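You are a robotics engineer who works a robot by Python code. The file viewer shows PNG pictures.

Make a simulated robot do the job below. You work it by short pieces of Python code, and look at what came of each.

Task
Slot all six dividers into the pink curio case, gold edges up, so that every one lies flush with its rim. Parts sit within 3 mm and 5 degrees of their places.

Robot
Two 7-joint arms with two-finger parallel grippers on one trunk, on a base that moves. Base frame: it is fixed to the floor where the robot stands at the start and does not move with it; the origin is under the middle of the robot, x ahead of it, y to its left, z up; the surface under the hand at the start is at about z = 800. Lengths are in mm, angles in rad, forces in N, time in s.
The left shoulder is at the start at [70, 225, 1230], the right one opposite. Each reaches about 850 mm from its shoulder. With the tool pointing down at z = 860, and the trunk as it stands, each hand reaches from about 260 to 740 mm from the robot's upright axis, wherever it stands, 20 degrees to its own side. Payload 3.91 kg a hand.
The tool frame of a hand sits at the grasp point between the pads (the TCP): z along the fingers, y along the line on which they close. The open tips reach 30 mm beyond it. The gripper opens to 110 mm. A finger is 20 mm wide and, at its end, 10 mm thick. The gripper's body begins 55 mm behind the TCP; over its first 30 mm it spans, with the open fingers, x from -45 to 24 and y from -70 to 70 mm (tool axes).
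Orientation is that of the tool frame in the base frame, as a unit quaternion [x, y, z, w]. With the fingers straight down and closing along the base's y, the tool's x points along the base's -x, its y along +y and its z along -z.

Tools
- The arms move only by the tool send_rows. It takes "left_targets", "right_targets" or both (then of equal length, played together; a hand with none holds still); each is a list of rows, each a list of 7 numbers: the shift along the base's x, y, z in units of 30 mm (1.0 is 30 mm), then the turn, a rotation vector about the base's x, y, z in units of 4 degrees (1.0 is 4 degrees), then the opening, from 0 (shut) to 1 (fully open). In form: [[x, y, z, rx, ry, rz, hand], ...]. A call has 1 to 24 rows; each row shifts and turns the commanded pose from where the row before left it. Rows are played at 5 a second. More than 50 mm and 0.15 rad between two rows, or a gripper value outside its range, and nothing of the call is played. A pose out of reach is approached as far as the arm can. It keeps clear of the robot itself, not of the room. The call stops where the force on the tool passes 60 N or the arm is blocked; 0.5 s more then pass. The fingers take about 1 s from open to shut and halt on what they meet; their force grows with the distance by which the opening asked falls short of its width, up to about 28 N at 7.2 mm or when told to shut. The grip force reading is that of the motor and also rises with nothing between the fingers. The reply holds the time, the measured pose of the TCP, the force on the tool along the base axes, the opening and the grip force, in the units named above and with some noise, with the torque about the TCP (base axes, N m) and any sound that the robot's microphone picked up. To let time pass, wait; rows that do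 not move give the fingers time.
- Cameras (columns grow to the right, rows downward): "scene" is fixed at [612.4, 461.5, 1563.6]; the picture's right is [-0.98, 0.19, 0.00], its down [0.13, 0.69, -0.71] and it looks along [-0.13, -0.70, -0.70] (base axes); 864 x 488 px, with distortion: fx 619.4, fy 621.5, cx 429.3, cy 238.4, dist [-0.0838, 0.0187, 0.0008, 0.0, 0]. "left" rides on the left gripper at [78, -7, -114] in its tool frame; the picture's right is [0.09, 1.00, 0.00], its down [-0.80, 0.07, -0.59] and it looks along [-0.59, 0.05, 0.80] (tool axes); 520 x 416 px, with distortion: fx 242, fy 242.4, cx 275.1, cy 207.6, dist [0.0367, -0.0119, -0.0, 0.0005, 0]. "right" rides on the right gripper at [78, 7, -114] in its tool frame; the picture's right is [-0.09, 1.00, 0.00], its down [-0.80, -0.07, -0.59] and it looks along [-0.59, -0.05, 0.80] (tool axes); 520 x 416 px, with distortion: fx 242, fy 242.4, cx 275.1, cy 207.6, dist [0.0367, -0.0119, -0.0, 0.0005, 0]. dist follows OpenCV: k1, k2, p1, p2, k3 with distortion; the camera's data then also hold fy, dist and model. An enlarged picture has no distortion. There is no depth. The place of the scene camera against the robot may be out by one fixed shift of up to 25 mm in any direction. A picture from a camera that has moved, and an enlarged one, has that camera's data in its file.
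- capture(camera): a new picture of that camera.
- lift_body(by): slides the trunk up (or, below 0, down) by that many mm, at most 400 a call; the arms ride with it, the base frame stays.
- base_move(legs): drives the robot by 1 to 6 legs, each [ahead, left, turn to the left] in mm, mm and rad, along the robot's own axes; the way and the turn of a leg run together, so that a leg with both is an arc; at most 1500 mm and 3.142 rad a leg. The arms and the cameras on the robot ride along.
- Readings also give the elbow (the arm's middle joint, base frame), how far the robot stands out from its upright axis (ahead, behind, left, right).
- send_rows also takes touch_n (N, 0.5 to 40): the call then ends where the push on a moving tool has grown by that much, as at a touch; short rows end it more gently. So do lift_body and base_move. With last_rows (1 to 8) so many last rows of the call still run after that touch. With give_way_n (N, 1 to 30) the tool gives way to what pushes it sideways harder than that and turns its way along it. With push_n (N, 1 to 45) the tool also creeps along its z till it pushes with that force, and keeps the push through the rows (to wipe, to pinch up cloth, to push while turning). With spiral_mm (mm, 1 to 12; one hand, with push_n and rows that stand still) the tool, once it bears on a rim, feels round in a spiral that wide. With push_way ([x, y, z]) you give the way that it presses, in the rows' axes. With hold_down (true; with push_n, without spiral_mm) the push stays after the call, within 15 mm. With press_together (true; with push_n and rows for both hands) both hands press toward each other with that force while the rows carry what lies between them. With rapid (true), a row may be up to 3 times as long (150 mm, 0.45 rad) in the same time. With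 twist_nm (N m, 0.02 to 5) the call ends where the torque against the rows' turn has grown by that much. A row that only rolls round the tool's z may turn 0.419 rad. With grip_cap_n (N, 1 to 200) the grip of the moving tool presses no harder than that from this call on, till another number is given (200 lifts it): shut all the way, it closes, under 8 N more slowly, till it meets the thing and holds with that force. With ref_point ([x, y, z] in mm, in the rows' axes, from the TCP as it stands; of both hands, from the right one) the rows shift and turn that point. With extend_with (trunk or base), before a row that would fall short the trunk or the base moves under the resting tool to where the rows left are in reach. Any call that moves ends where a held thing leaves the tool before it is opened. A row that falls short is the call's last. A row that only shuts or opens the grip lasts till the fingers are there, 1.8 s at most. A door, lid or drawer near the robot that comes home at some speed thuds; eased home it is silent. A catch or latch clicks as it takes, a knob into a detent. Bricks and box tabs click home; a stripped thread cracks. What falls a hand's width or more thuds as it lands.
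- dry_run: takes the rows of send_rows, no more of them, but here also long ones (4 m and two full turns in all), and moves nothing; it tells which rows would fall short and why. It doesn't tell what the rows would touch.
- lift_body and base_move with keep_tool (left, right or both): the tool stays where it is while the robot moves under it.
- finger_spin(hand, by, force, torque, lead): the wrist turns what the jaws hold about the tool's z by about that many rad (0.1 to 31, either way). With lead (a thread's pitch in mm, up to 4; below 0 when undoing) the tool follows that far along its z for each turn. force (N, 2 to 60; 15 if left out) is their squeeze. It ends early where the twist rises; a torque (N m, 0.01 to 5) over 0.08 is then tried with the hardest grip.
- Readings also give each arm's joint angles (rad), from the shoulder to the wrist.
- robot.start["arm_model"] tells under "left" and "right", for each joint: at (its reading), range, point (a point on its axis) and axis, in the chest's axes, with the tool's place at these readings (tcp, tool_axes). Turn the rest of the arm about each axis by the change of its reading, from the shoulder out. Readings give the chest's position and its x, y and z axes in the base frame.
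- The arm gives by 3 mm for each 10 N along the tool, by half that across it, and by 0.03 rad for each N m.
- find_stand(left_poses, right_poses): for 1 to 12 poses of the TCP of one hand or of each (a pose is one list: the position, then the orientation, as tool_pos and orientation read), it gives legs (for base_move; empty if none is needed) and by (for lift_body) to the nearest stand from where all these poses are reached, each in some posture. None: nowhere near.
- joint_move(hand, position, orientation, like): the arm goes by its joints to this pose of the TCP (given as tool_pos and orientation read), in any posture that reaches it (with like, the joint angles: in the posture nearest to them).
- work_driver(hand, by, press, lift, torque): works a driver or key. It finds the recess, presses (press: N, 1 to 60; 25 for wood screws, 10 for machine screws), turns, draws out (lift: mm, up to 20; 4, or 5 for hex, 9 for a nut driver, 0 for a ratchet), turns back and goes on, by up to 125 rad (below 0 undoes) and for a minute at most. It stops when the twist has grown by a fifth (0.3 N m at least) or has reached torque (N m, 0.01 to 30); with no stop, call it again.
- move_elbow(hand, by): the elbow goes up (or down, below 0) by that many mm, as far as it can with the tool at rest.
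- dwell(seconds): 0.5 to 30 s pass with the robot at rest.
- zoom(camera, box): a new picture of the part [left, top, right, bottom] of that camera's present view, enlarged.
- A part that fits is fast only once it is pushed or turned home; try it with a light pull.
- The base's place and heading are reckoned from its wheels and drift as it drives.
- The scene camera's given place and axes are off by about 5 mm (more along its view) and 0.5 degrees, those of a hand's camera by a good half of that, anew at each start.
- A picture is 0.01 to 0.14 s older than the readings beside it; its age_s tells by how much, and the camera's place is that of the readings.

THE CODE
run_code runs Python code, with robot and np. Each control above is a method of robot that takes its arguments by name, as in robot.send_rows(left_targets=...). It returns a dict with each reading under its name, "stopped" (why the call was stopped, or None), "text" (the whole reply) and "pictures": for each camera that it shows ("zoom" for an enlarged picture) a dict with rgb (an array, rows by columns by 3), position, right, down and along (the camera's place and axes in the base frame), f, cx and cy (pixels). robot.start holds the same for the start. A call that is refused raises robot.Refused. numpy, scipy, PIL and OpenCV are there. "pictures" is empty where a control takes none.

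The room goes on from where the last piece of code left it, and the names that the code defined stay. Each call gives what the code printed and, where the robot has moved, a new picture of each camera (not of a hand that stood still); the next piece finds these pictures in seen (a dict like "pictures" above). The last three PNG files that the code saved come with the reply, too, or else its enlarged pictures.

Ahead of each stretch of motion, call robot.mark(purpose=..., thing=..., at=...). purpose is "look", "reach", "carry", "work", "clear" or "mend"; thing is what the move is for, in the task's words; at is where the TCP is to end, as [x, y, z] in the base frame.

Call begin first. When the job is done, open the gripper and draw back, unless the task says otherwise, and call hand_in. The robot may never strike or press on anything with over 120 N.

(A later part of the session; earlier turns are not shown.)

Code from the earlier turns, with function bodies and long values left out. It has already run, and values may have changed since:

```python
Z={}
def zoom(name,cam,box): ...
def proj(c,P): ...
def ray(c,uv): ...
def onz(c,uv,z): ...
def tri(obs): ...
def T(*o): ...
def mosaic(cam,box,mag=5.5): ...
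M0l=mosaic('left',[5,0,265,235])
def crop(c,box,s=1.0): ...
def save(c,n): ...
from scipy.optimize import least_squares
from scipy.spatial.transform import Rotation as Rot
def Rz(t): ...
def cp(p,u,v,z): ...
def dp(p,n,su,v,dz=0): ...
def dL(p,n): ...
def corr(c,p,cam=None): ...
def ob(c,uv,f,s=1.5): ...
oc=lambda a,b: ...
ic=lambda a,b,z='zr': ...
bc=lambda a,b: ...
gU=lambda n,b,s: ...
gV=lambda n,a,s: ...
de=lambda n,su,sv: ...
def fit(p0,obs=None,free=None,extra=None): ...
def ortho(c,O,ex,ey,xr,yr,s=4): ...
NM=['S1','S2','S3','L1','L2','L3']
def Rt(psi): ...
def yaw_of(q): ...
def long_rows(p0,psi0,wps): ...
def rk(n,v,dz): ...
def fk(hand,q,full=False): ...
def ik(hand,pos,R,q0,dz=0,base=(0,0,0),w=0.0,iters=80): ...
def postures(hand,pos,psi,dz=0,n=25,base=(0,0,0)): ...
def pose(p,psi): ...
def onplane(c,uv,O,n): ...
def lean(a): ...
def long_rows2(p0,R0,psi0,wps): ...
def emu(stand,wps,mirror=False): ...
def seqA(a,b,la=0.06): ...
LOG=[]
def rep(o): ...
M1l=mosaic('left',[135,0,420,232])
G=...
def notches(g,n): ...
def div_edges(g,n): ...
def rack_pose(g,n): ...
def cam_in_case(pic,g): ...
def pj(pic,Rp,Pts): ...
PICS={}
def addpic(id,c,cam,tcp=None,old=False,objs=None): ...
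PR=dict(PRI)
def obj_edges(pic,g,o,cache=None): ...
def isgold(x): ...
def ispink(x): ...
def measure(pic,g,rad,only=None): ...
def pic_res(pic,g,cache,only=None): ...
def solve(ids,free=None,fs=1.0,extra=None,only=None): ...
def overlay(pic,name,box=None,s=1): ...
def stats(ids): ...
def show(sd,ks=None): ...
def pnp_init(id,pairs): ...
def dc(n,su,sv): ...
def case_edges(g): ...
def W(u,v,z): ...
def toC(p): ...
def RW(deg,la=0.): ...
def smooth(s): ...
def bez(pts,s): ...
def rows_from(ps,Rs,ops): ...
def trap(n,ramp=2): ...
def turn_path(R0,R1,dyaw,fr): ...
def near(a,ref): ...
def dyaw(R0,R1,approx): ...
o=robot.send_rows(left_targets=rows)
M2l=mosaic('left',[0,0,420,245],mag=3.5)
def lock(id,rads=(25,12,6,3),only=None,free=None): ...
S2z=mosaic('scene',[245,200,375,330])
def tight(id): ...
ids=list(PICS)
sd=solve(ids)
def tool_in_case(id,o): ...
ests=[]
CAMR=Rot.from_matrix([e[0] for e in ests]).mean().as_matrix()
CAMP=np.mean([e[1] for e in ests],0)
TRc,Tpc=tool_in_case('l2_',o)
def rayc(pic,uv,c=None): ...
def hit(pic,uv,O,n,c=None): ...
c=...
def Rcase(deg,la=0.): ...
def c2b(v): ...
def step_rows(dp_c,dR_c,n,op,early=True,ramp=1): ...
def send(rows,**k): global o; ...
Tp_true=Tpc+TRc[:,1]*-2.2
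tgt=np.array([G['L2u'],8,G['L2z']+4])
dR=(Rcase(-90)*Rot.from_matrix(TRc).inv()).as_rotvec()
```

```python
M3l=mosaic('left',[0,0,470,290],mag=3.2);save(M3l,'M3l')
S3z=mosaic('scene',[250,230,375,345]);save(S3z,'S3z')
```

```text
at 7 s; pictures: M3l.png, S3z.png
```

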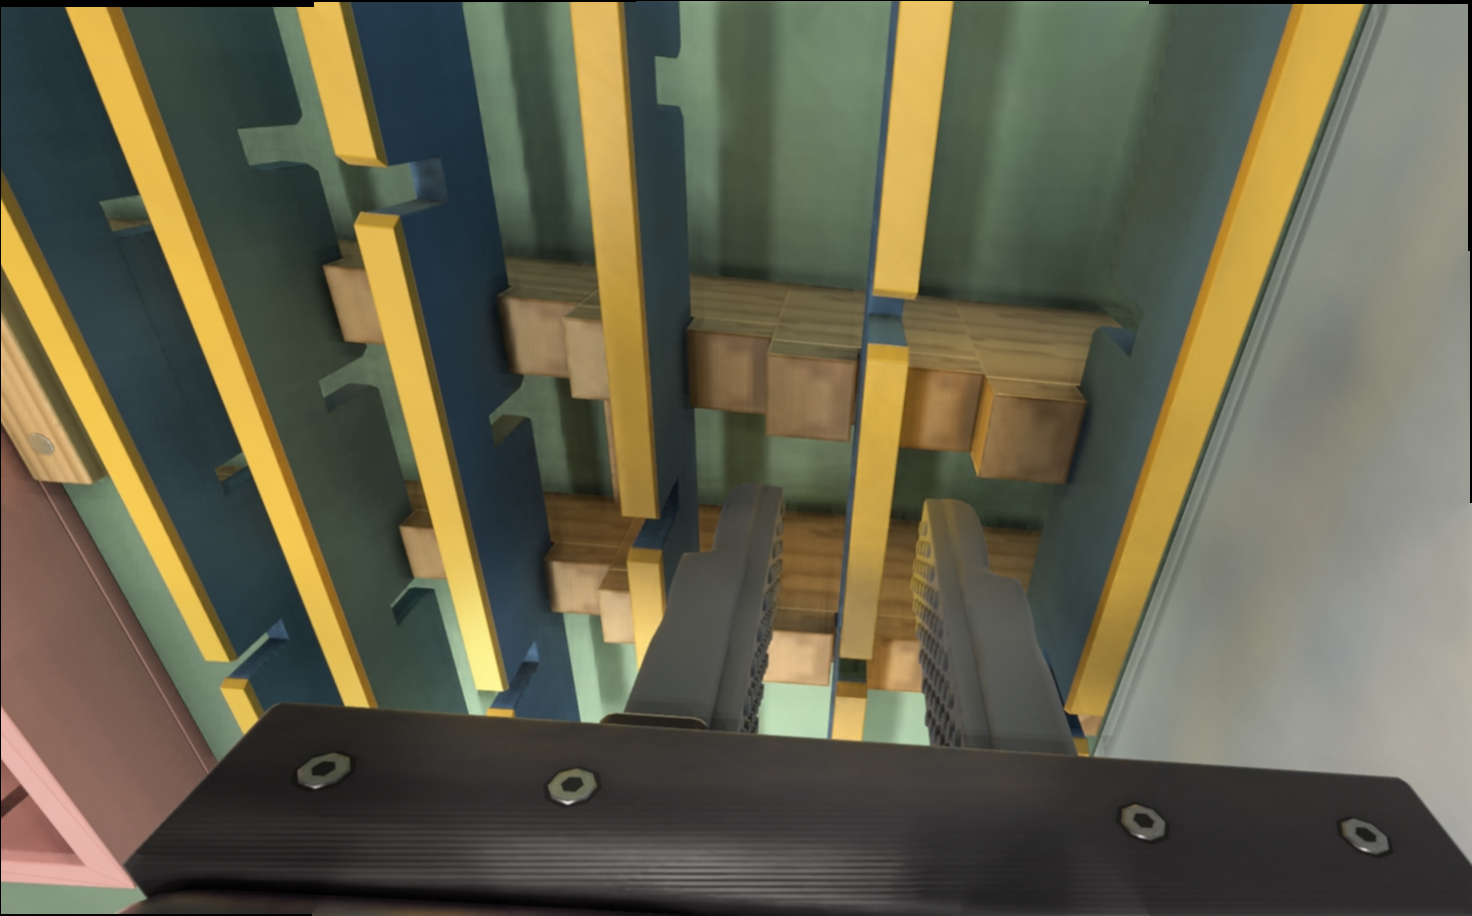

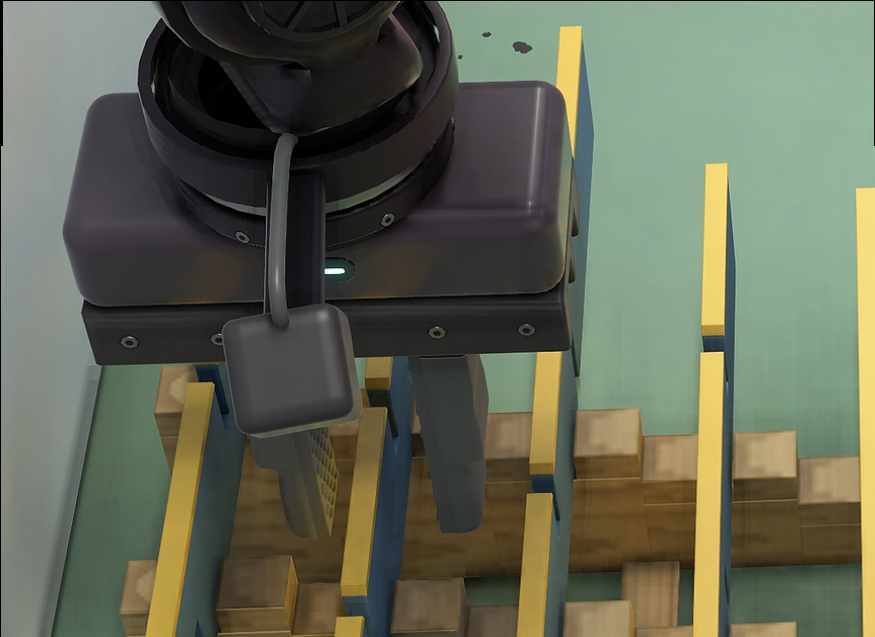

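```python
CAMP=np.array([78.,-7,-114])
def tool_meas(oo,c):
    R1=Rot.from_quat(oo['left_orientation']);Rm=np.stack([c['right'],c['down'],c['along']],1)
    R=Rot.concatenate([R1,Rot.from_matrix(Rm@CAMR.T)]).mean().as_matrix()
    return R,0.75*np.array(oo['left_tool_pos'])+0.25*(c['position']-R@CAMP)
_cic=cam_in_case
def tool_case(pic,g):
    R,p=pic['T'];n_=np.array([g[pic['id']+str(k)] for k in range(6)])
    R=Rot.from_rotvec(n_[3:]/1000).as_matrix()@R;p=p+n_[:3]
    if pic.get('old'):
        Ro=Rz(g['oth']/1000);p=Ro@p+[g['ox'],g['oy'],0];R=Ro@R
    Wm=Rz(g['TH']/1000).T
    return Wm@R,Wm@(p-[g['X'],g['Y'],g['ZR']])
def mount(g):
    e=np.array([g['left%d'%k] for k in range(6)]);return CAMR@Rot.from_rotvec(e[3:]/1000).as_matrix(),CAMP+e[:3]
def cam_in_case(pic,g):
    if 'T' not in pic: return _cic(pic,g)
    R,p=tool_case(pic,g);Rm,pm=mount(g);return R@Rm,p+R@pm
def addhand(id,c,oo,objs=None,old=False):
    pic=addpic(id,c,'left',oo['left_tool_pos'],old,objs);pic['T']=tool_meas(oo,c);pic['o']=oo;return pic
def loose(id):
    for k in range(6):PR[id+str(k)]=(0,4 if k<3 else 8)
def tight(id):
    for k in range(6):PR[id+str(k)]=(0,0.5 if k<3 else 2.0)
def rebase(id,oo):
    pic=PICS[id];want=cam_in_case(pic,G);pic['T']=tool_meas(oo,pic['c']);pic['o']=oo;return want
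wants={i:rebase(i,oo) for i,oo in(('l0_',robot.start),('l1_',LOG[0]),('l2_',LOG[1]))}
e=CAMR@np.array([G['left%d'%k] for k in range(3)])
for k in range(3):G['left%d'%k]=float(e[k]+(1.2 if k==1 else 0))
def setcam(id,want):
    ks=[id+str(k) for k in range(6)]
    def res(x):
        g=dict(G);g.update(zip(ks,x));R,p=cam_in_case(PICS[id],g);return np.r_[p-want[1],Rot.from_matrix(R@want[0].T).as_rotvec()*1000]
    G.update(zip(ks,map(float,least_squares(res,np.zeros(6)).x)))
for i in wants:setcam(i,wants[i]);tight(i)
addhand('l3_',M3l,o);loose('l3_');lock('l3_');tight('l3_')
G.update(sx=21.,sy1=45.5,sy2=25.,sz=-63.,tx=8.,ty=14.);PR.update(sx=(21,3),sz=(-63,3),tx=(8,1.5),ty=(14,1))
def tp(id,f): 
    def F(g):
        R,p=tool_case(PICS[id],g);return p+R@np.array(f(g),float)
    return F
scr=lambda s,k:(lambda g:[g['sx'],s*g[k],g['sz']])
tip=lambda s:(lambda g:[g['tx'],s*g['ty'],30])
PTS=[]  # (pic id for the camera pose, image, uv, function, sigma)
for uv,f in[((324,769),scr(-1,'sy1')),((572,785),scr(-1,'sy2')),((1143,821),scr(1,'sy2')),((1365,835),scr(1,'sy1')),((782,488),tip(-1)),((925,499),tip(1))]: PTS.append(('l3_',M3l,uv,tp('l3_',f),1.5))
for uv,f in[((128.5,342),scr(1,'sy1')),((436.5,332),scr(-1,'sy2')),((526.5,329.5),scr(-1,'sy1')),((331,537),tip(1)),((439,532),tip(-1))]: PTS.append(('s1',S3z,uv,tp('l3_',f),1.0 if uv[1]<400 else 3))
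for uv,f in[((117,349.5),scr(1,'sy1')),((440.5,338),scr(-1,'sy2')),((534,335),scr(-1,'sy1')),((334,569),tip(1)),((443,563),tip(-1))]: PTS.append(('s1',S2z,uv,tp('l2_',f),1.0 if uv[1]<400 else 3))
def ptres(g):
    r=[]
    for id,c,uv,F,s in PTS: r+=list((pj({'c':c},cam_in_case(PICS[id],g),F(g))[0]-uv)/s)
    return r
ids=list(PICS);sd=solve(ids,extra=ptres);stats(ids);KEY=['X','Y','ZR','TH','A','B','Ll','Ls','L2u','L2z','L3u','ox','oy','oth','sx','sy1','sy2','sz','tx','ty']+['left%d'%k for k in range(6)];show(sd,KEY);print(np.array(ptres(G)))
for i in('l2_','l3_'):
    R,p=tool_case(PICS[i],G);print(i,p,(Rot.from_matrix(R)*Rcase(-90).inv()).as_rotvec()*1000,'reading',toC(PICS[i]['o']['left_tool_pos']))
```

```text
l3_ 160 med|r| 0.18 >2px: 0 [-3.78, -2.12, 1.03, -1.19, 2.12, 0.1]
s1 772 med|r| 0.10 >2px: 0 
l0_ 475 med|r| 0.09 >2px: 2 [0.2, 0.23, -0.03, 1.22, 0.9, 0.12]
r0_ 463 med|r| 0.11 >2px: 6 [-0.1, -0.12, 0.18, 0.47, 1.24, 1.04]
l1_ 484 med|r| 0.09 >2px: 1 [-0.09, 0.1, 0.03, -0.47, -0.7, 0.29]
r1_ 214 med|r| 0.11 >2px: 4 [0.13, 0.04, -0.14, -0.88, -0.73, -0.95]
l2_ 272 med|r| 0.12 >2px: 7 [0.55, 0.61, -0.66, 1.24, 0.81, -0.53]
l3_ 160 med|r| 0.16 >2px: 0 [-0.44, -0.71, 0.65, -0.37, 1.74, 0.01]
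X=311.26±0.71, Y=-48.79±0.62, ZR=849.37±1.03, TH=-149.68±1.63, A=116.74±0.24, B=161.75±0.33, Ll=308.67±0.64, Ls=218.90±0.45, L2u=352.23±0.72, L2z=48.19±0.21, L3u=394.10±0.80, ox=0.20±0.61, oy=-0.11±1.01, oth=-0.37±1.41, sx=22.53±0.56, sy1=45.86±0.15, sy2=25.18±0.11, sz=-63.78±0.91, tx=8.63±0.70, ty=13.91±0.19, left0=-4.78±0.61, left1=2.14±0.14, left2=3.24±0.92, left3=1.64±1.07, left4=0.62±1.31, left5=-0.71±1.21
[-0.13  0.16 -0.33 -0.06 -0.35  0.03 -0.18  0.08  0.99 -0.13 -0.06  0.47  0.33  0.05  0.7   0.19  0.2  -0.18 -0.24 -0.3   0.42  0.14 -0.52  0.37 -0.66  0.21
 -0.38 -0.17 -1.39  0.08  0.58  0.62]
l2_ [349.34   8.58 107.51] [7.13 0.17 5.97] reading [349.31   8.27 108.43]
l3_ [349.94   9.36  55.44] [-1.84 -0.2  -1.12] reading [350.39  10.55  54.73]
at 7 s; pictures: none, as the robot has not moved
```

```python
def row(dp_c=(0,0,0),dR_c=(0,0,0),op=0.):
    return [float(v) for v in list(c2b(dp_c)/30)+list(np.degrees(c2b(dR_c))/4)+[op]]
robot.mark(purpose='reach',thing='long divider with three top notches',at=W(G['L2u'],9.4,G['L2z']+4.5).round(1).tolist())
send([row((2.3,0,-2.7),(0.0015,0,0.001),0.17),row(op=0)]);print(toC(o['left_tool_pos']))
M4l=mosaic('left',[60,0,450,240],mag=3.2);addhand('l4_',M4l,o);loose('l4_')
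PICS['l4_']['objs']={k:v for k,v in PICS['l4_']['objs'].items() if k!='L2'};lock('l4_');tight('l4_')
R,p=tool_case(PICS['l4_'],G);print(p,(Rot.from_matrix(R)*Rcase(-90).inv()).as_rotvec()*1000)
PICS['l4_']['objs']['L2']=rack_pose;overlay(PICS['l4_'],'ov');del PICS['l4_']['objs']['L2']
```

```text
t 7.5 stopped None | pos [661.6, -91.4, 901.6] yaw -98.60 z-axis(mrad) [-1.5 -1.3] F [-0.1, 0.0, 0.3] M [-0.03, -0.02, 0.03] open 5.5 grip 28.4 
  q [1.717, 0.297, -2.244, 0.937, -1.115, 0.476, 1.019]
[352.78  10.11  52.23]
l4_ 97 med|r| 0.15 >2px: 0 [-0.28, -0.17, -0.57, 0.26, 0.87, -0.79]
[352.37   9.44  51.26] [-1.25  1.35 -0.98]
at 8 s; pictures: scene, left, ov.png
```

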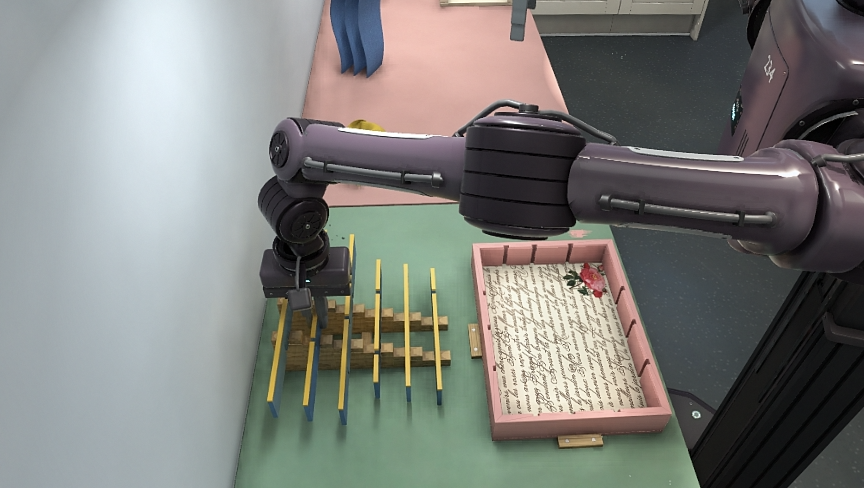

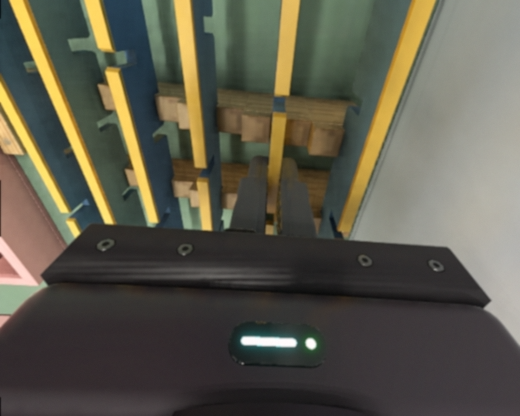

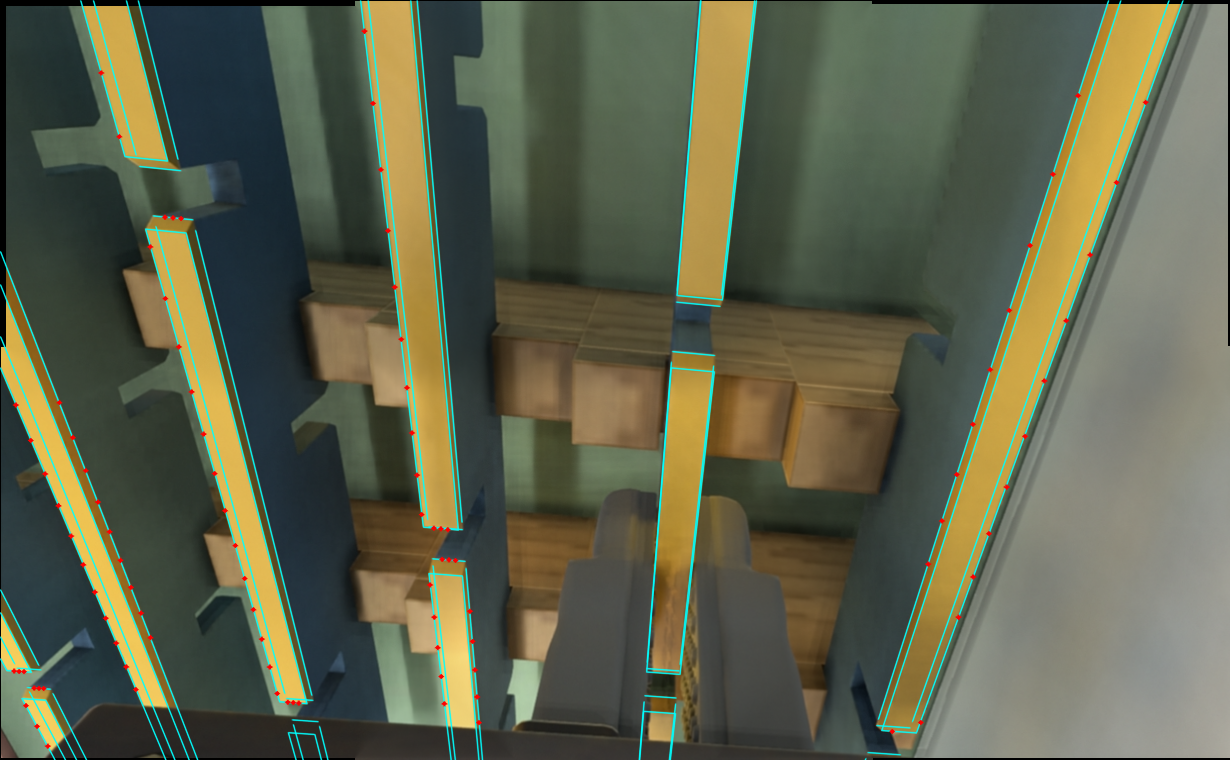

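```python
DH=44.
HELD={}
def take(n,id):
    R,p=tool_case(PICS[id],G);Rd,pd=rack_pose(G,n);HELD[n]=(R.T@Rd,R.T@(pd-p));print('in hand',HELD[n][1],(Rot.from_matrix(HELD[n][0])).as_rotvec())
PLACE=dict(L2=('U2',180),S3=('V1',-90),L3=('U1',180),S1=('V3',90),L1=('U3',0),S2=('V2',-90))
def goal(n,h=0.):
    k,a=PLACE[n];return Rz(np.radians(a)),np.array([G[k],0,h]) if k[0]=='U' else np.array([0,G[k],h])
def tool_for(n,h):
    Rd,pd=goal(n,h);Rr,pr=HELD[n];R=Rd@Rr.T;return R,pd-R@pr
def rows_case(ps,Rs,ops,lim=True):
    rows=[]
    for i in range(1,len(ps)):
        d=ps[i]-ps[i-1];r=(Rs[i]*Rs[i-1].inv()).as_rotvec()
        if lim: assert np.linalg.norm(d)<49.5 and np.linalg.norm(r)<0.1495,(i,np.linalg.norm(d),np.linalg.norm(r))
        rows.append(row(d,r,float(ops[i])))
    return rows
def ramp(i,a,b,r=2):
    n=b-a;f=trap(n,r);return f[int(np.clip(i-a,0,n))]
def clearance(n,ps,Rs,others):
    """least height of the held divider's lower edge over what is under it, and largest u"""
    Rr,pr=HELD[n];L=(G['Ls'] if n[0]=='S' else G['Ll'])/2;out=[]
    loc=np.array([[0,y,-DH] for y in np.linspace(-L,L,41)])
    for i in range(1,len(ps)):
        m=999;um=-999
        for f in(0.25,0.5,0.75,1):
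            R=(Rot.from_rotvec((Rs[i]*Rs[i-1].inv()).as_rotvec()*f)*Rs[i-1]).as_matrix();X=(loc@Rr.T+pr)@R.T+ps[i-1]*(1-f)+ps[i]*f
            um=max(um,X[:,0].max())
            for k in others:
                Lk=(G['Ls'] if k[0]=='S' else G['Ll'])/2;s=(np.abs(X[:,0]-G[k+'u'])<20)&(np.abs(X[:,1])<Lk+10)
                if s.any(): m=min(m,(X[s,2]-G[k+'z']).min())
            s=(X[:,0]<G['A']+10)
            if s.any(): m=min(m,X[s,2].min())
            for k in NM:
                s=(np.abs(X[:,0]-G[k+'u'])<22)&(np.abs(X[:,1])<50)
                if s.any() and (k!=n or i>2): m=min(m,(X[s,2]-(G[k+'z']-DH+11)).min())
        out.append((int(m),int(um)))
    print('clear',out)
take('L2','l4_')
R0,p0=tool_case(PICS['l4_'],G);R1,p1=tool_for('L2',DH+7);R0=Rot.from_matrix(R0);R1=Rot.from_matrix(R1);print(p0,p1)
N=24;top=p0[2]+72
ps=[];fr=[]
for i in range(N+1):
    h=ramp(i,2,22,3);z=p0[2]+(top-p0[2])*ramp(i,0,5,1)+(p1[2]-top)*ramp(i,12,24,3)
    ps.append(np.r_[p0[:2]*(1-h)+p1[:2]*h,z]);fr.append(ramp(i,4,23,2))
Rs=turn_path(R0,R1,dyaw(R0,R1,-180),fr);clearance('L2',ps,Rs,['S1','S2','S3','L1','L3'])
rows=rows_case(ps,Rs,[0]*(N+1),False);print(np.abs(np.array(rows)).max(0));print(robot.dry_run(left_targets=rows)['text'])
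```

```text
in hand [-9.48 -0.13  3.08] [ 2.22  2.22 -0.  ]
[352.37   9.44  51.26] [14.79 -9.48 54.07]
clear [(999, 352), (999, 352), (20, 351), (38, 344), (35, 335), (39, 330), (39, 335), (39, 339), (39, 340), (39, 340), (39, 337), (39, 330), (37, 319), (35, 303), (40, 282), (36, 256), (38, 225), (41, 190), (33, 152), (26, 111), (18, 73), (12, 40), (8, 21), (7, 14)]
[0.66 0.06 0.6  0.   0.   2.65 0.  ]
every row is in reach
at 8 s; pictures: scene
```

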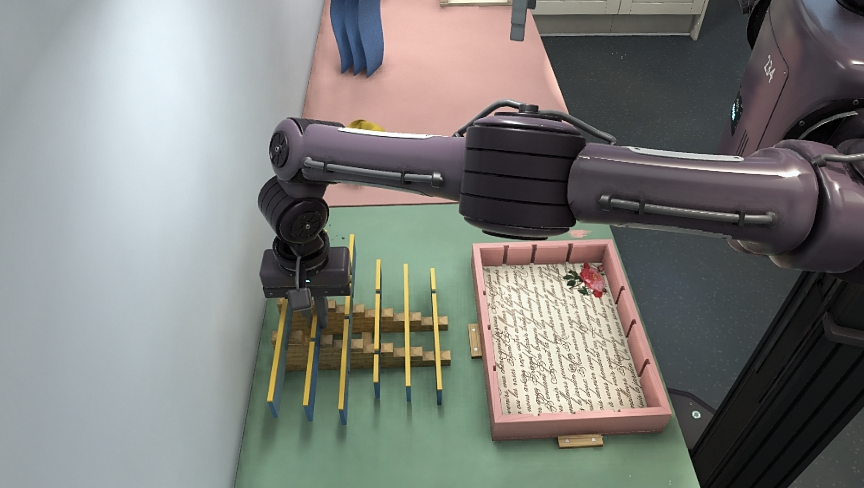

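```python
robot.mark(purpose='carry',thing='long divider with three top notches',at=W(*p1).round(1).tolist())
send(rows,rapid=True);print(toC(o['left_tool_pos']),p1)
M5l=mosaic('left',[20,0,520,250],mag=3.0);save(M5l,'M5l')
S5=mosaic('scene',[465,215,680,455]);save(S5,'S5')
```

```text
t 13.2 stopped None | pos [323.2, -59.9, 903.4] yaw 81.24 z-axis(mrad) [-2.2  8.7] F [-0.1, 0.6, -0.9] M [-0.02, 0.0, -0.01] open 5.4 grip 28.1 
  q [2.04, 0.356, -2.272, 2.278, -0.906, 0.03, -1.058]
[13.47 -9.21 54.03] [14.79 -9.48 54.07]
at 13 s; pictures: scene, left, M5l.png, S5.png
```

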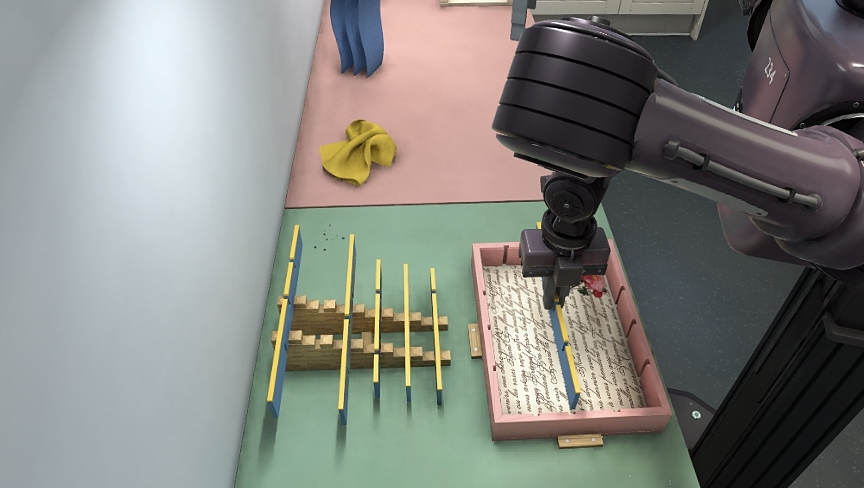

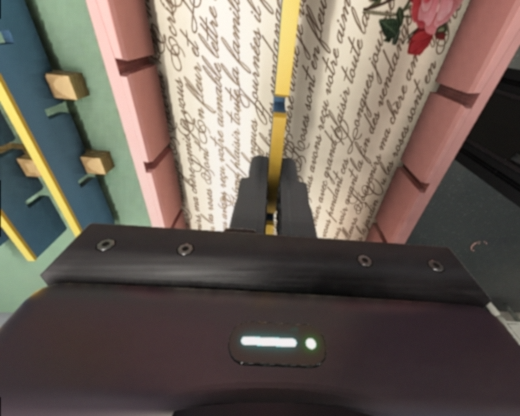

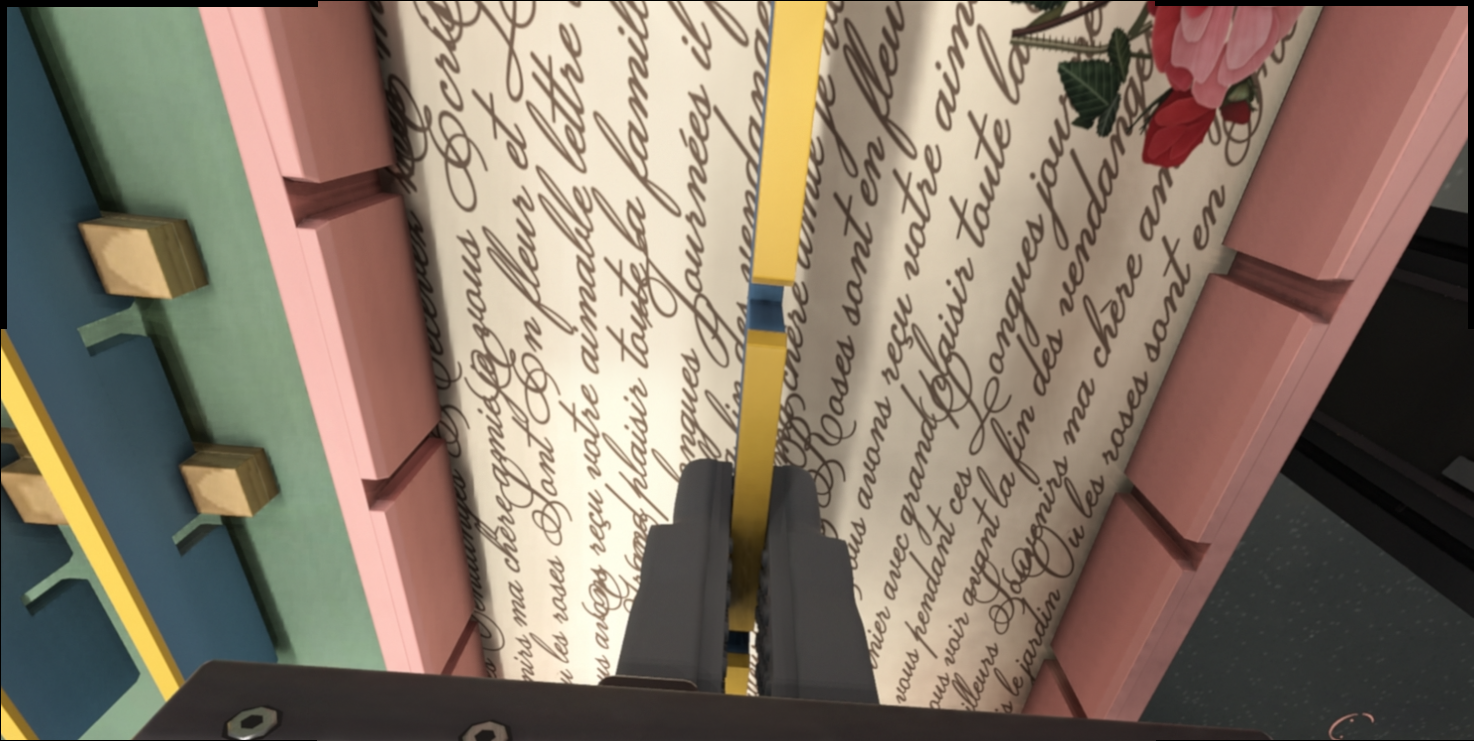

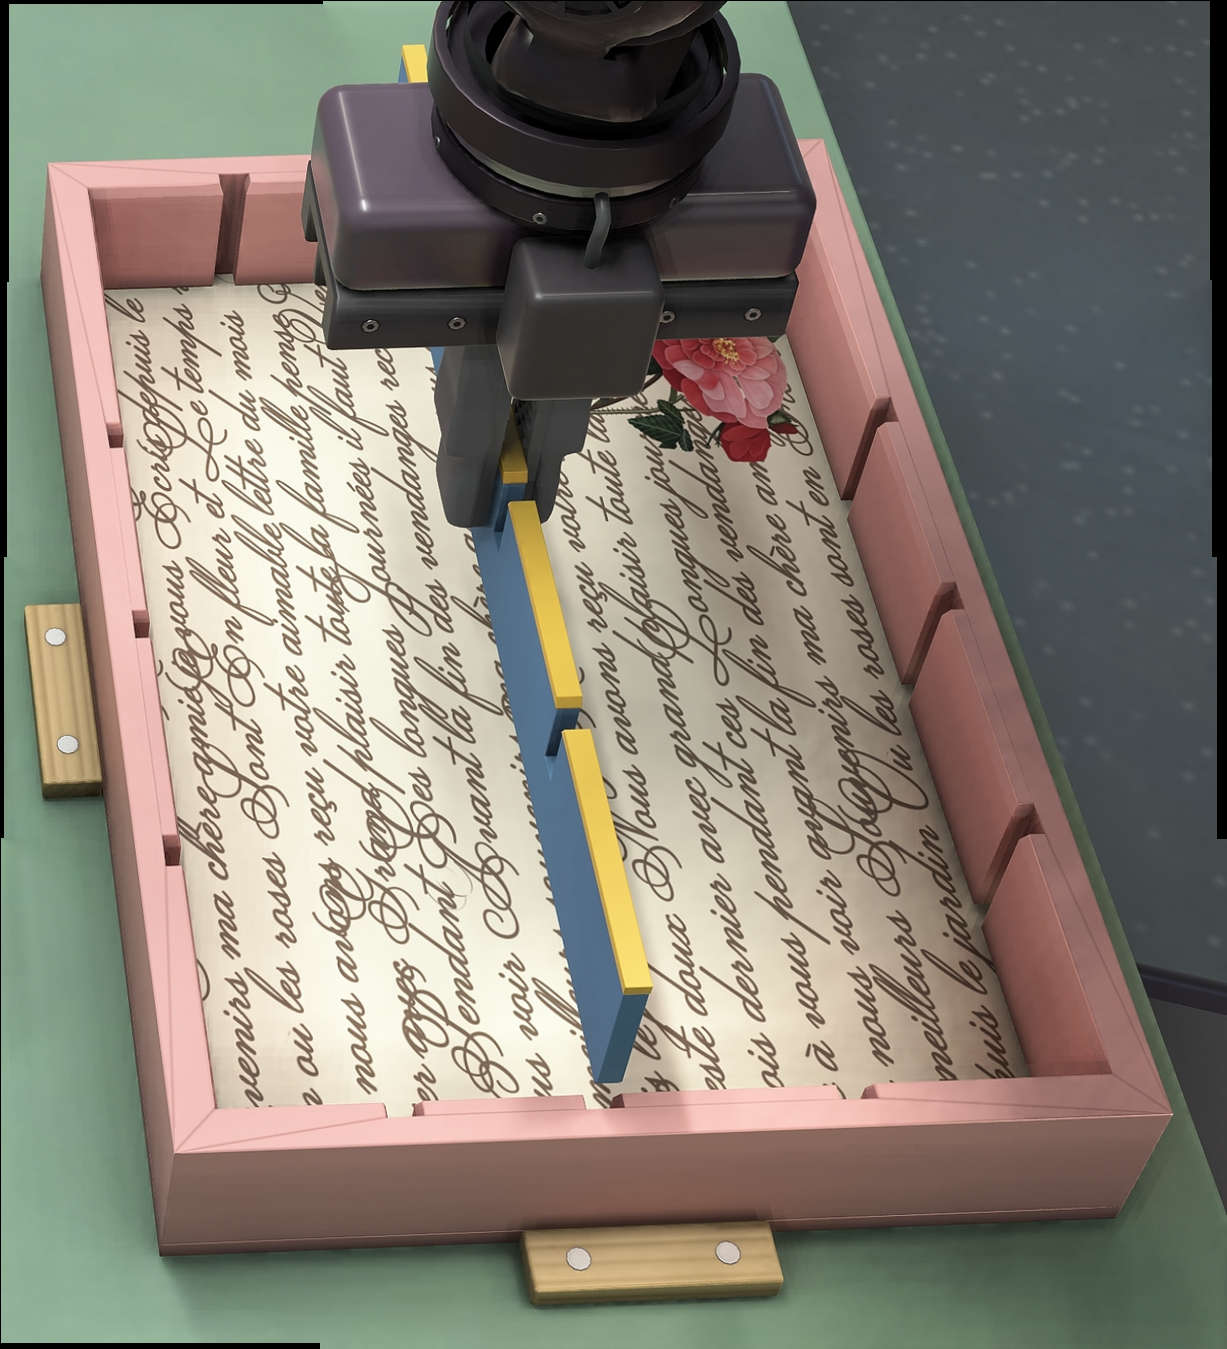

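```python
def held_fn(id):
    def F(g,n):
        R,p=tool_case(PICS[id],g);Rr,pr=HELD[n];e=np.array([g[n+'h%d'%k] for k in range(6)])
        return R@Rot.from_rotvec(e[3:]/1000).as_matrix()@Rr,p+R@(pr+e[:3])
    return F
INRACK=list(NM);INCASE={}
def placed_fn(g,n):
    R,p=goal(n);e=np.array([g[n+'p%d'%k] for k in range(6)]);return Rot.from_rotvec(e[3:]/1000).as_matrix()@R,p+e[:3]
def objs_now(n=None,id=None,rack=True):
    d={'case':None}
    if rack: d.update({k:rack_pose for k in INRACK if k!=n})
    d.update({k:placed_fn for k in INCASE})
    if n: d[n]=held_fn(id)
    return d
def report(n,id):
    R,p=held_fn(id)(G,n);Rg,pg=goal(n);L=(G['Ls'] if n[0]=='S' else G['Ll'])/2
    for s in(-1,1):
        loc=np.array([0,s*L,-DH]);a=p+R@loc;b=pg+Rg@loc;print('  lower corner at',a.round(1),'off (u,v)',(a-b)[:2].round(2))
    dR=Rot.from_matrix(Rg@R.T).as_rotvec();print('  centre',p,'turn needed mrad',dR*1000,'in-hand change',[round(G[n+'h%d'%k],2) for k in range(6)])
def hover_fit(n,id,Ml,Ms,new=True):
    if new:
        for k in range(6): G[n+'h%d'%k]=0.;PR[n+'h%d'%k]=(0,[0.5,0.3,0.5,5,4,2][k])
        if n in INRACK: INRACK.remove(n)
    addhand(id,Ml,o,objs_now(n,id));loose(id);lock(id,only=['case']+INRACK+list(INCASE))
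    addpic('s'+id,Ms,'scene',objs=objs_now(n,id,False))
    fr=[id+str(k) for k in range(6)]+[n+'h%d'%k for k in range(6)]
    for rad in(8,4,3):
        measure(PICS[id],G,rad);measure(PICS['s'+id],G,rad);solve([id,'s'+id],free=fr,fs=max(1,rad/3))
    stats([id,'s'+id]);tight(id);report(n,id)
hover_fit('L2','l5_',M5l,S5)
ids=[i for i in PICS];tight('l4_');sd=solve(ids,extra=ptres);stats(ids);show(sd,KEY);report('L2','l5_')
overlay(PICS['l5_'],'ov1');overlay(PICS['sl5_'],'ov2')
```

```text
l5_ 165 med|r| 0.24 >2px: 2 [1.21, -0.31, 0.74, -0.57, -0.72, 0.37]
l5_ 182 med|r| 0.27 >2px: 1 [1.32, -0.37, 0.74, 0.16, -0.03, 0.55]
sl5_ 286 med|r| 0.09 >2px: 0 
  lower corner at [ 15.5 154.3   8.4] off (u,v) [ 0.58 -0.05]
  lower corner at [  14.  -154.4    6.8] off (u,v) [-0.94 -0.04]
  centre [15.03 -0.27 51.59] turn needed mrad [-5.09 -6.2   4.92] in-hand change [0.08, -0.07, 0.08, -0.69, 1.25, 2.79]
s1 772 med|r| 0.09 >2px: 1 
l0_ 475 med|r| 0.10 >2px: 2 [0.17, 0.26, 0.21, 1.16, 0.94, -0.15]
r0_ 463 med|r| 0.12 >2px: 5 [-0.08, -0.12, 0.18, 0.54, 1.23, 1.05]
l1_ 484 med|r| 0.10 >2px: 1 [-0.24, 0.13, 0.33, -0.39, -0.62, 0.26]
r1_ 214 med|r| 0.11 >2px: 3 [0.11, 0.04, -0.14, -0.89, -0.72, -0.79]
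l2_ 272 med|r| 0.12 >2px: 7 [0.55, 0.69, -0.76, 1.29, 0.8, -0.59]
l3_ 160 med|r| 0.15 >2px: 0 [-0.45, -0.63, 0.43, -0.4, 1.69, 0.0]
l4_ 97 med|r| 0.15 >2px: 0 [-0.28, -0.06, -0.76, -0.03, 0.52, -0.68]
l5_ 182 med|r| 0.21 >2px: 1 [0.58, -0.11, 0.54, -0.18, 0.18, 0.5]
sl5_ 286 med|r| 0.08 >2px: 0 
X=310.44±0.39, Y=-48.69±0.35, ZR=849.12±0.54, TH=-148.93±1.26, A=117.01±0.15, B=162.13±0.21, Ll=309.36±0.40, Ls=219.39±0.29, L2u=353.04±0.44, L2z=48.24±0.15, L3u=395.02±0.50, ox=-0.07±0.50, oy=0.46±0.83, oth=-0.20±1.37, sx=22.76±0.32, sy1=45.98±0.13, sy2=25.25±0.11, sz=-63.96±0.48, tx=8.85±0.40, ty=13.93±0.18, left0=-4.41±0.31, left1=2.08±0.12, left2=2.95±0.47, left3=1.56±0.87, left4=1.04±0.99, left5=-1.44±0.96
  lower corner at [ 15.5 154.6   8.4] off (u,v) [ 0.55 -0.03]
  lower corner at [  14.  -154.7    6.9] off (u,v) [-0.93 -0.03]
  centre [15.06 -0.25 51.68] turn needed mrad [-4.96 -6.34  4.77] in-hand change [0.22, -0.05, 0.03, -0.67, 1.0, 1.85]
at 13 s; pictures: ov1.png, ov2.png
```

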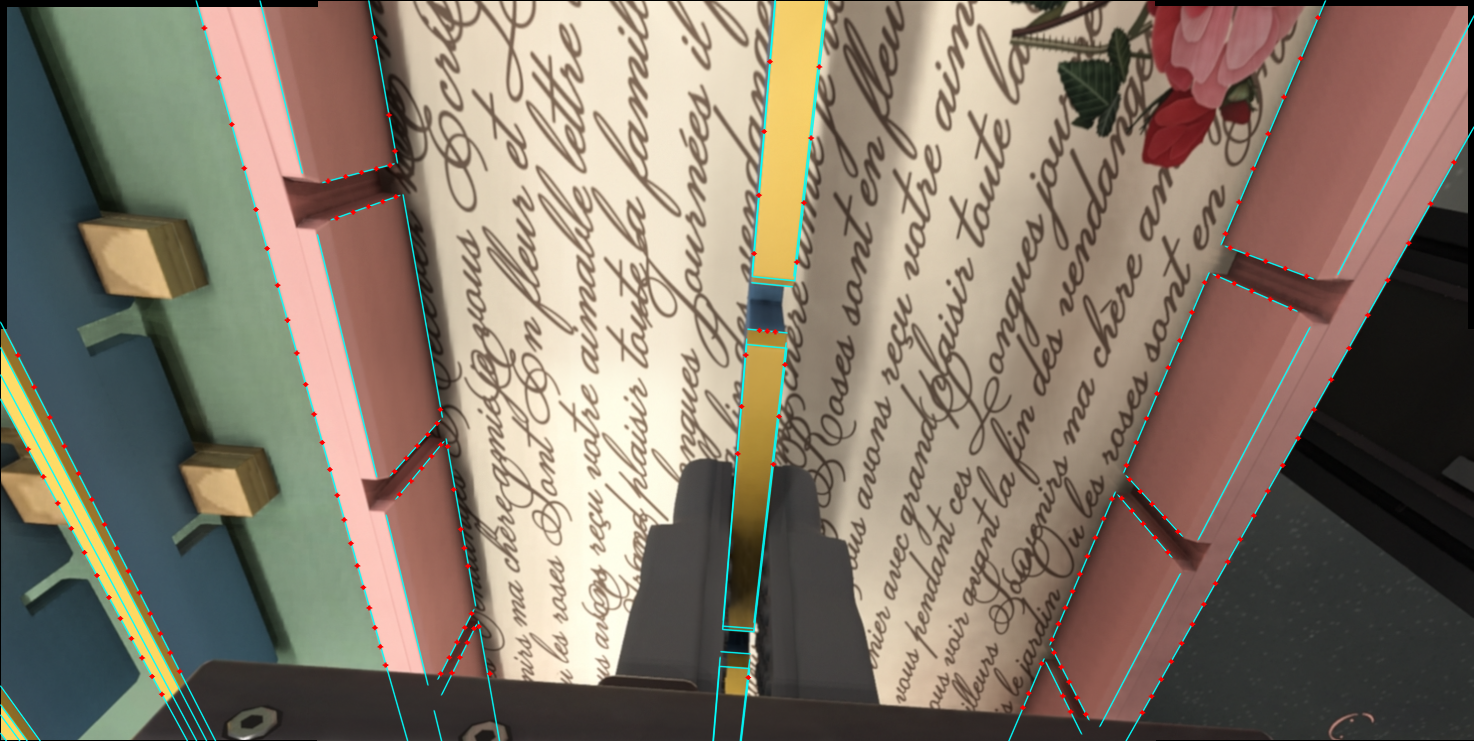

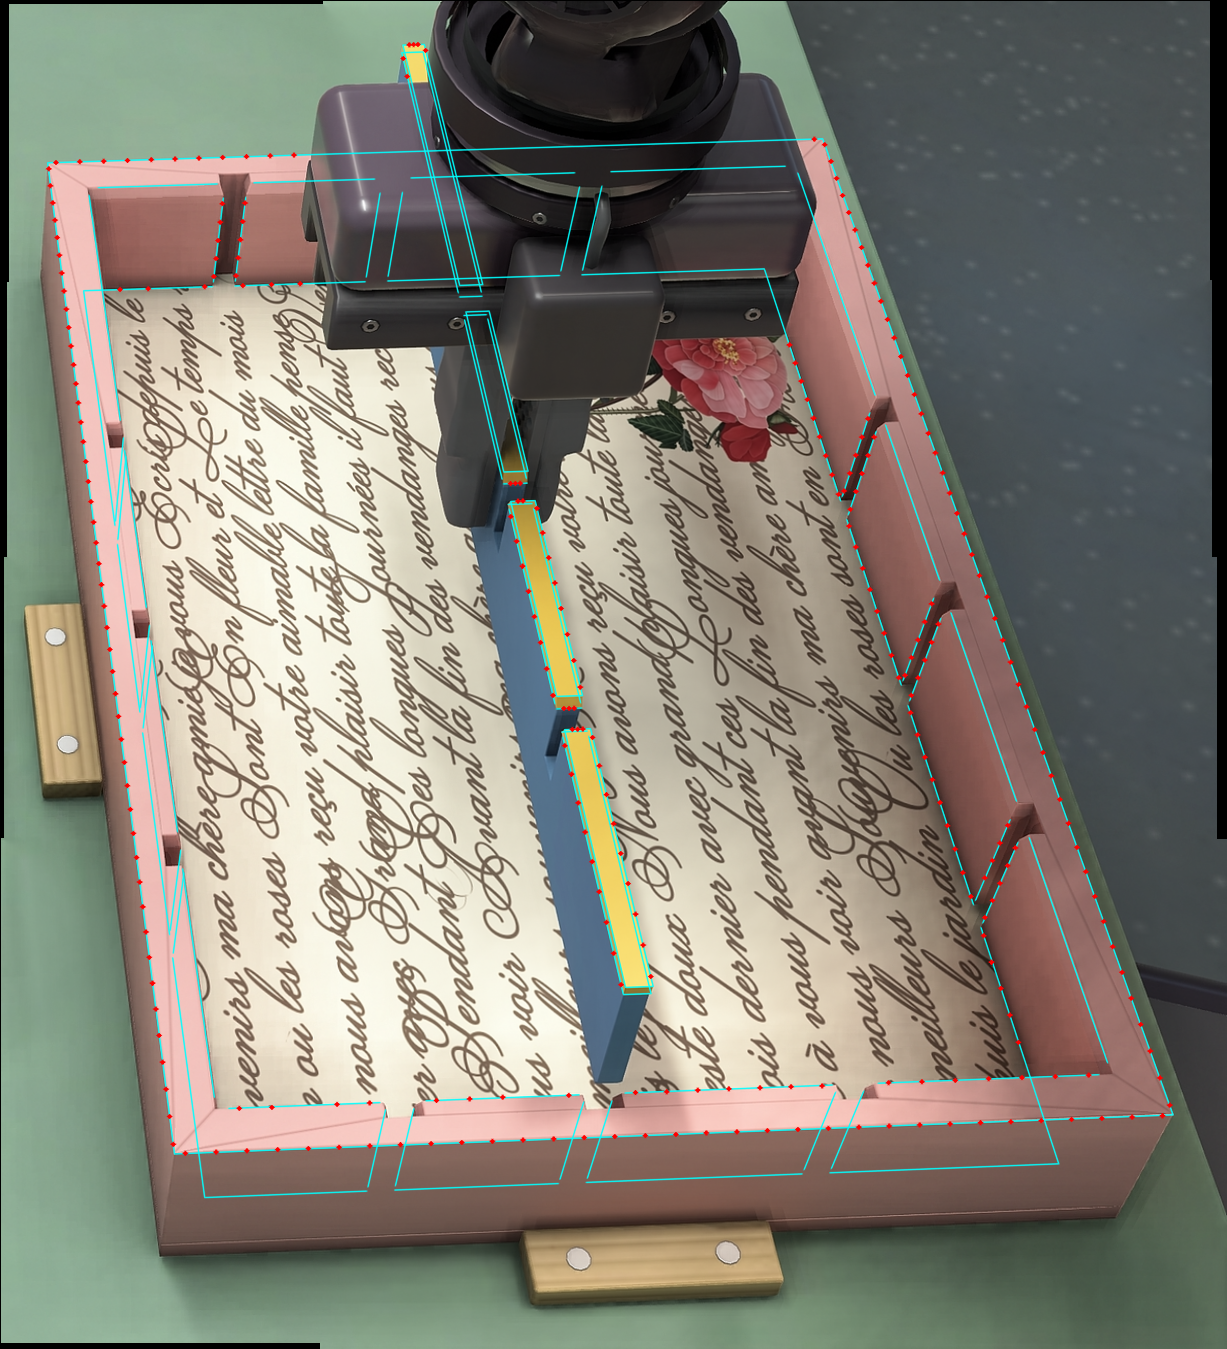

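```python
def correction(n,id,h=0.):
    Rt_,pt=tool_case(PICS[id],G);R,p=held_fn(id)(G,n);Rg,pg=goal(n,h);dR=Rg@R.T
    return pg+dR@(pt-p)-pt,Rot.from_matrix(dR).as_rotvec()
def insert_rows(n,id,over=1.5,first=3.0):
    d,r=correction(n,id);print('shift',d,'turn',r*1000)
    rows=[row((d[0],d[1],-first),r)];rest=d[2]+first-over;k=int(np.ceil(-rest/5))
    return rows+[row((0,0,rest/k))]*k,d
rows,d=insert_rows('L2','l5_')
robot.mark(purpose='carry',thing='long divider with three top notches',at=(np.array(o['left_tool_pos'])+c2b(d)).round(1).tolist())
send(rows,touch_n=5);print(toC(o['left_tool_pos']));print(o['text'][:300])
```

```text
shift [ -0.06   0.26 -51.64] turn [-4.96 -6.34  4.77]
t 16.4 stopped stopped in row 12 (left hand): the force on the tool changed by as much as was asked; the commanded pose now lies on the row's line, as far along as the tool got | pos [323.8, -58.2, 853.3] yaw 81.65 z-axis(mrad) [ 2.8 -0.2] F [0.0, -0.8, -0.1] M [0.02, 0.02, -0.02] open 5.4 grip 27.7 
  q [1.784, 0.405, -2.227, 2.182, -0.986, -0.154, -1.155]
[14.62 -7.42  4.18]
time_s: 16.4
left_tool_pos: [323.8, -58.2, 853.3]
left_orientation: [-0.654, 0.757, -0.001, 0.001]
left_wrist_force: [0.0, -0.8, -0.1]
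left_moment: [0.02, 0.02, -0.02]
left_opening: 5.4
left_grasp_force: 27.7
left_joint angles: [1.784, 0.405, -2.227, 2.182, -0.986, -0.154, -1.155]
left_elbow: [460.7
at 16 s; pictures: scene, left
```

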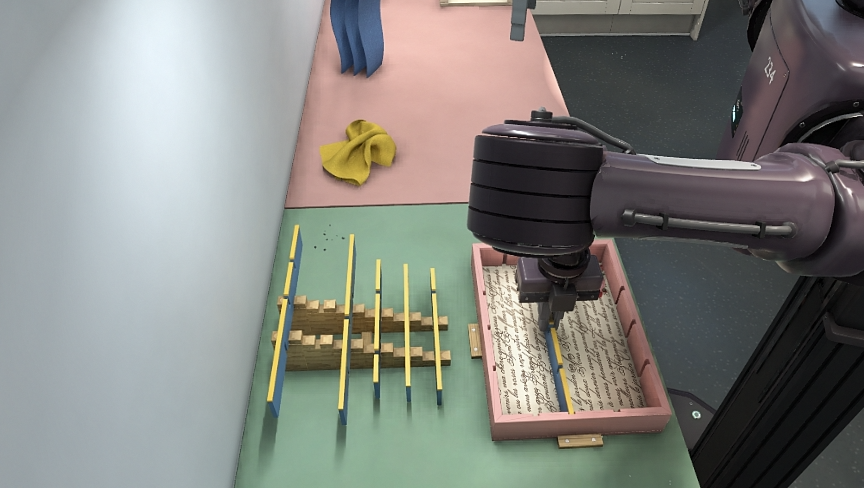

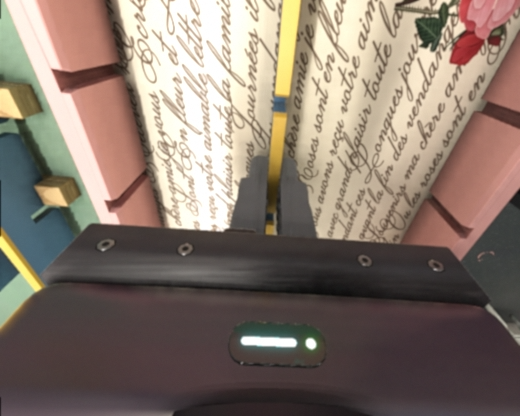

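```python
def seat_check(n,id,box=[465,230,680,455],hb=[0,0,520,250]):
    Ml=mosaic('left',hb,mag=2.6);Ms=mosaic('scene',box,mag=4.5)
    hover_fit(n,id,Ml,Ms,new=False);return Ml,Ms
Ml,Ms=seat_check('L2','l6_');save(Ms,'Ms')
```

```text
l6_ 90 med|r| 0.16 >2px: 1 [0.31, -1.25, -0.44, -1.96, 0.96, -1.2]
l6_ 107 med|r| 0.15 >2px: 1 [0.5, -1.28, -0.49, -1.4, 2.58, -0.7]
sl6_ 273 med|r| 0.62 >2px: 2 
  lower corner at [ 15.3 154.9 -43.9] off (u,v) [0.38 0.21]
  lower corner at [  15.4 -154.5  -43.2] off (u,v) [0.45 0.21]
  centre [15.47  0.31  0.43] turn needed mrad [ 2.29 -1.84 -0.23] in-hand change [0.34, -0.04, -0.2, -0.33, -0.87, 3.1]
at 16 s; pictures: Ms.png
```

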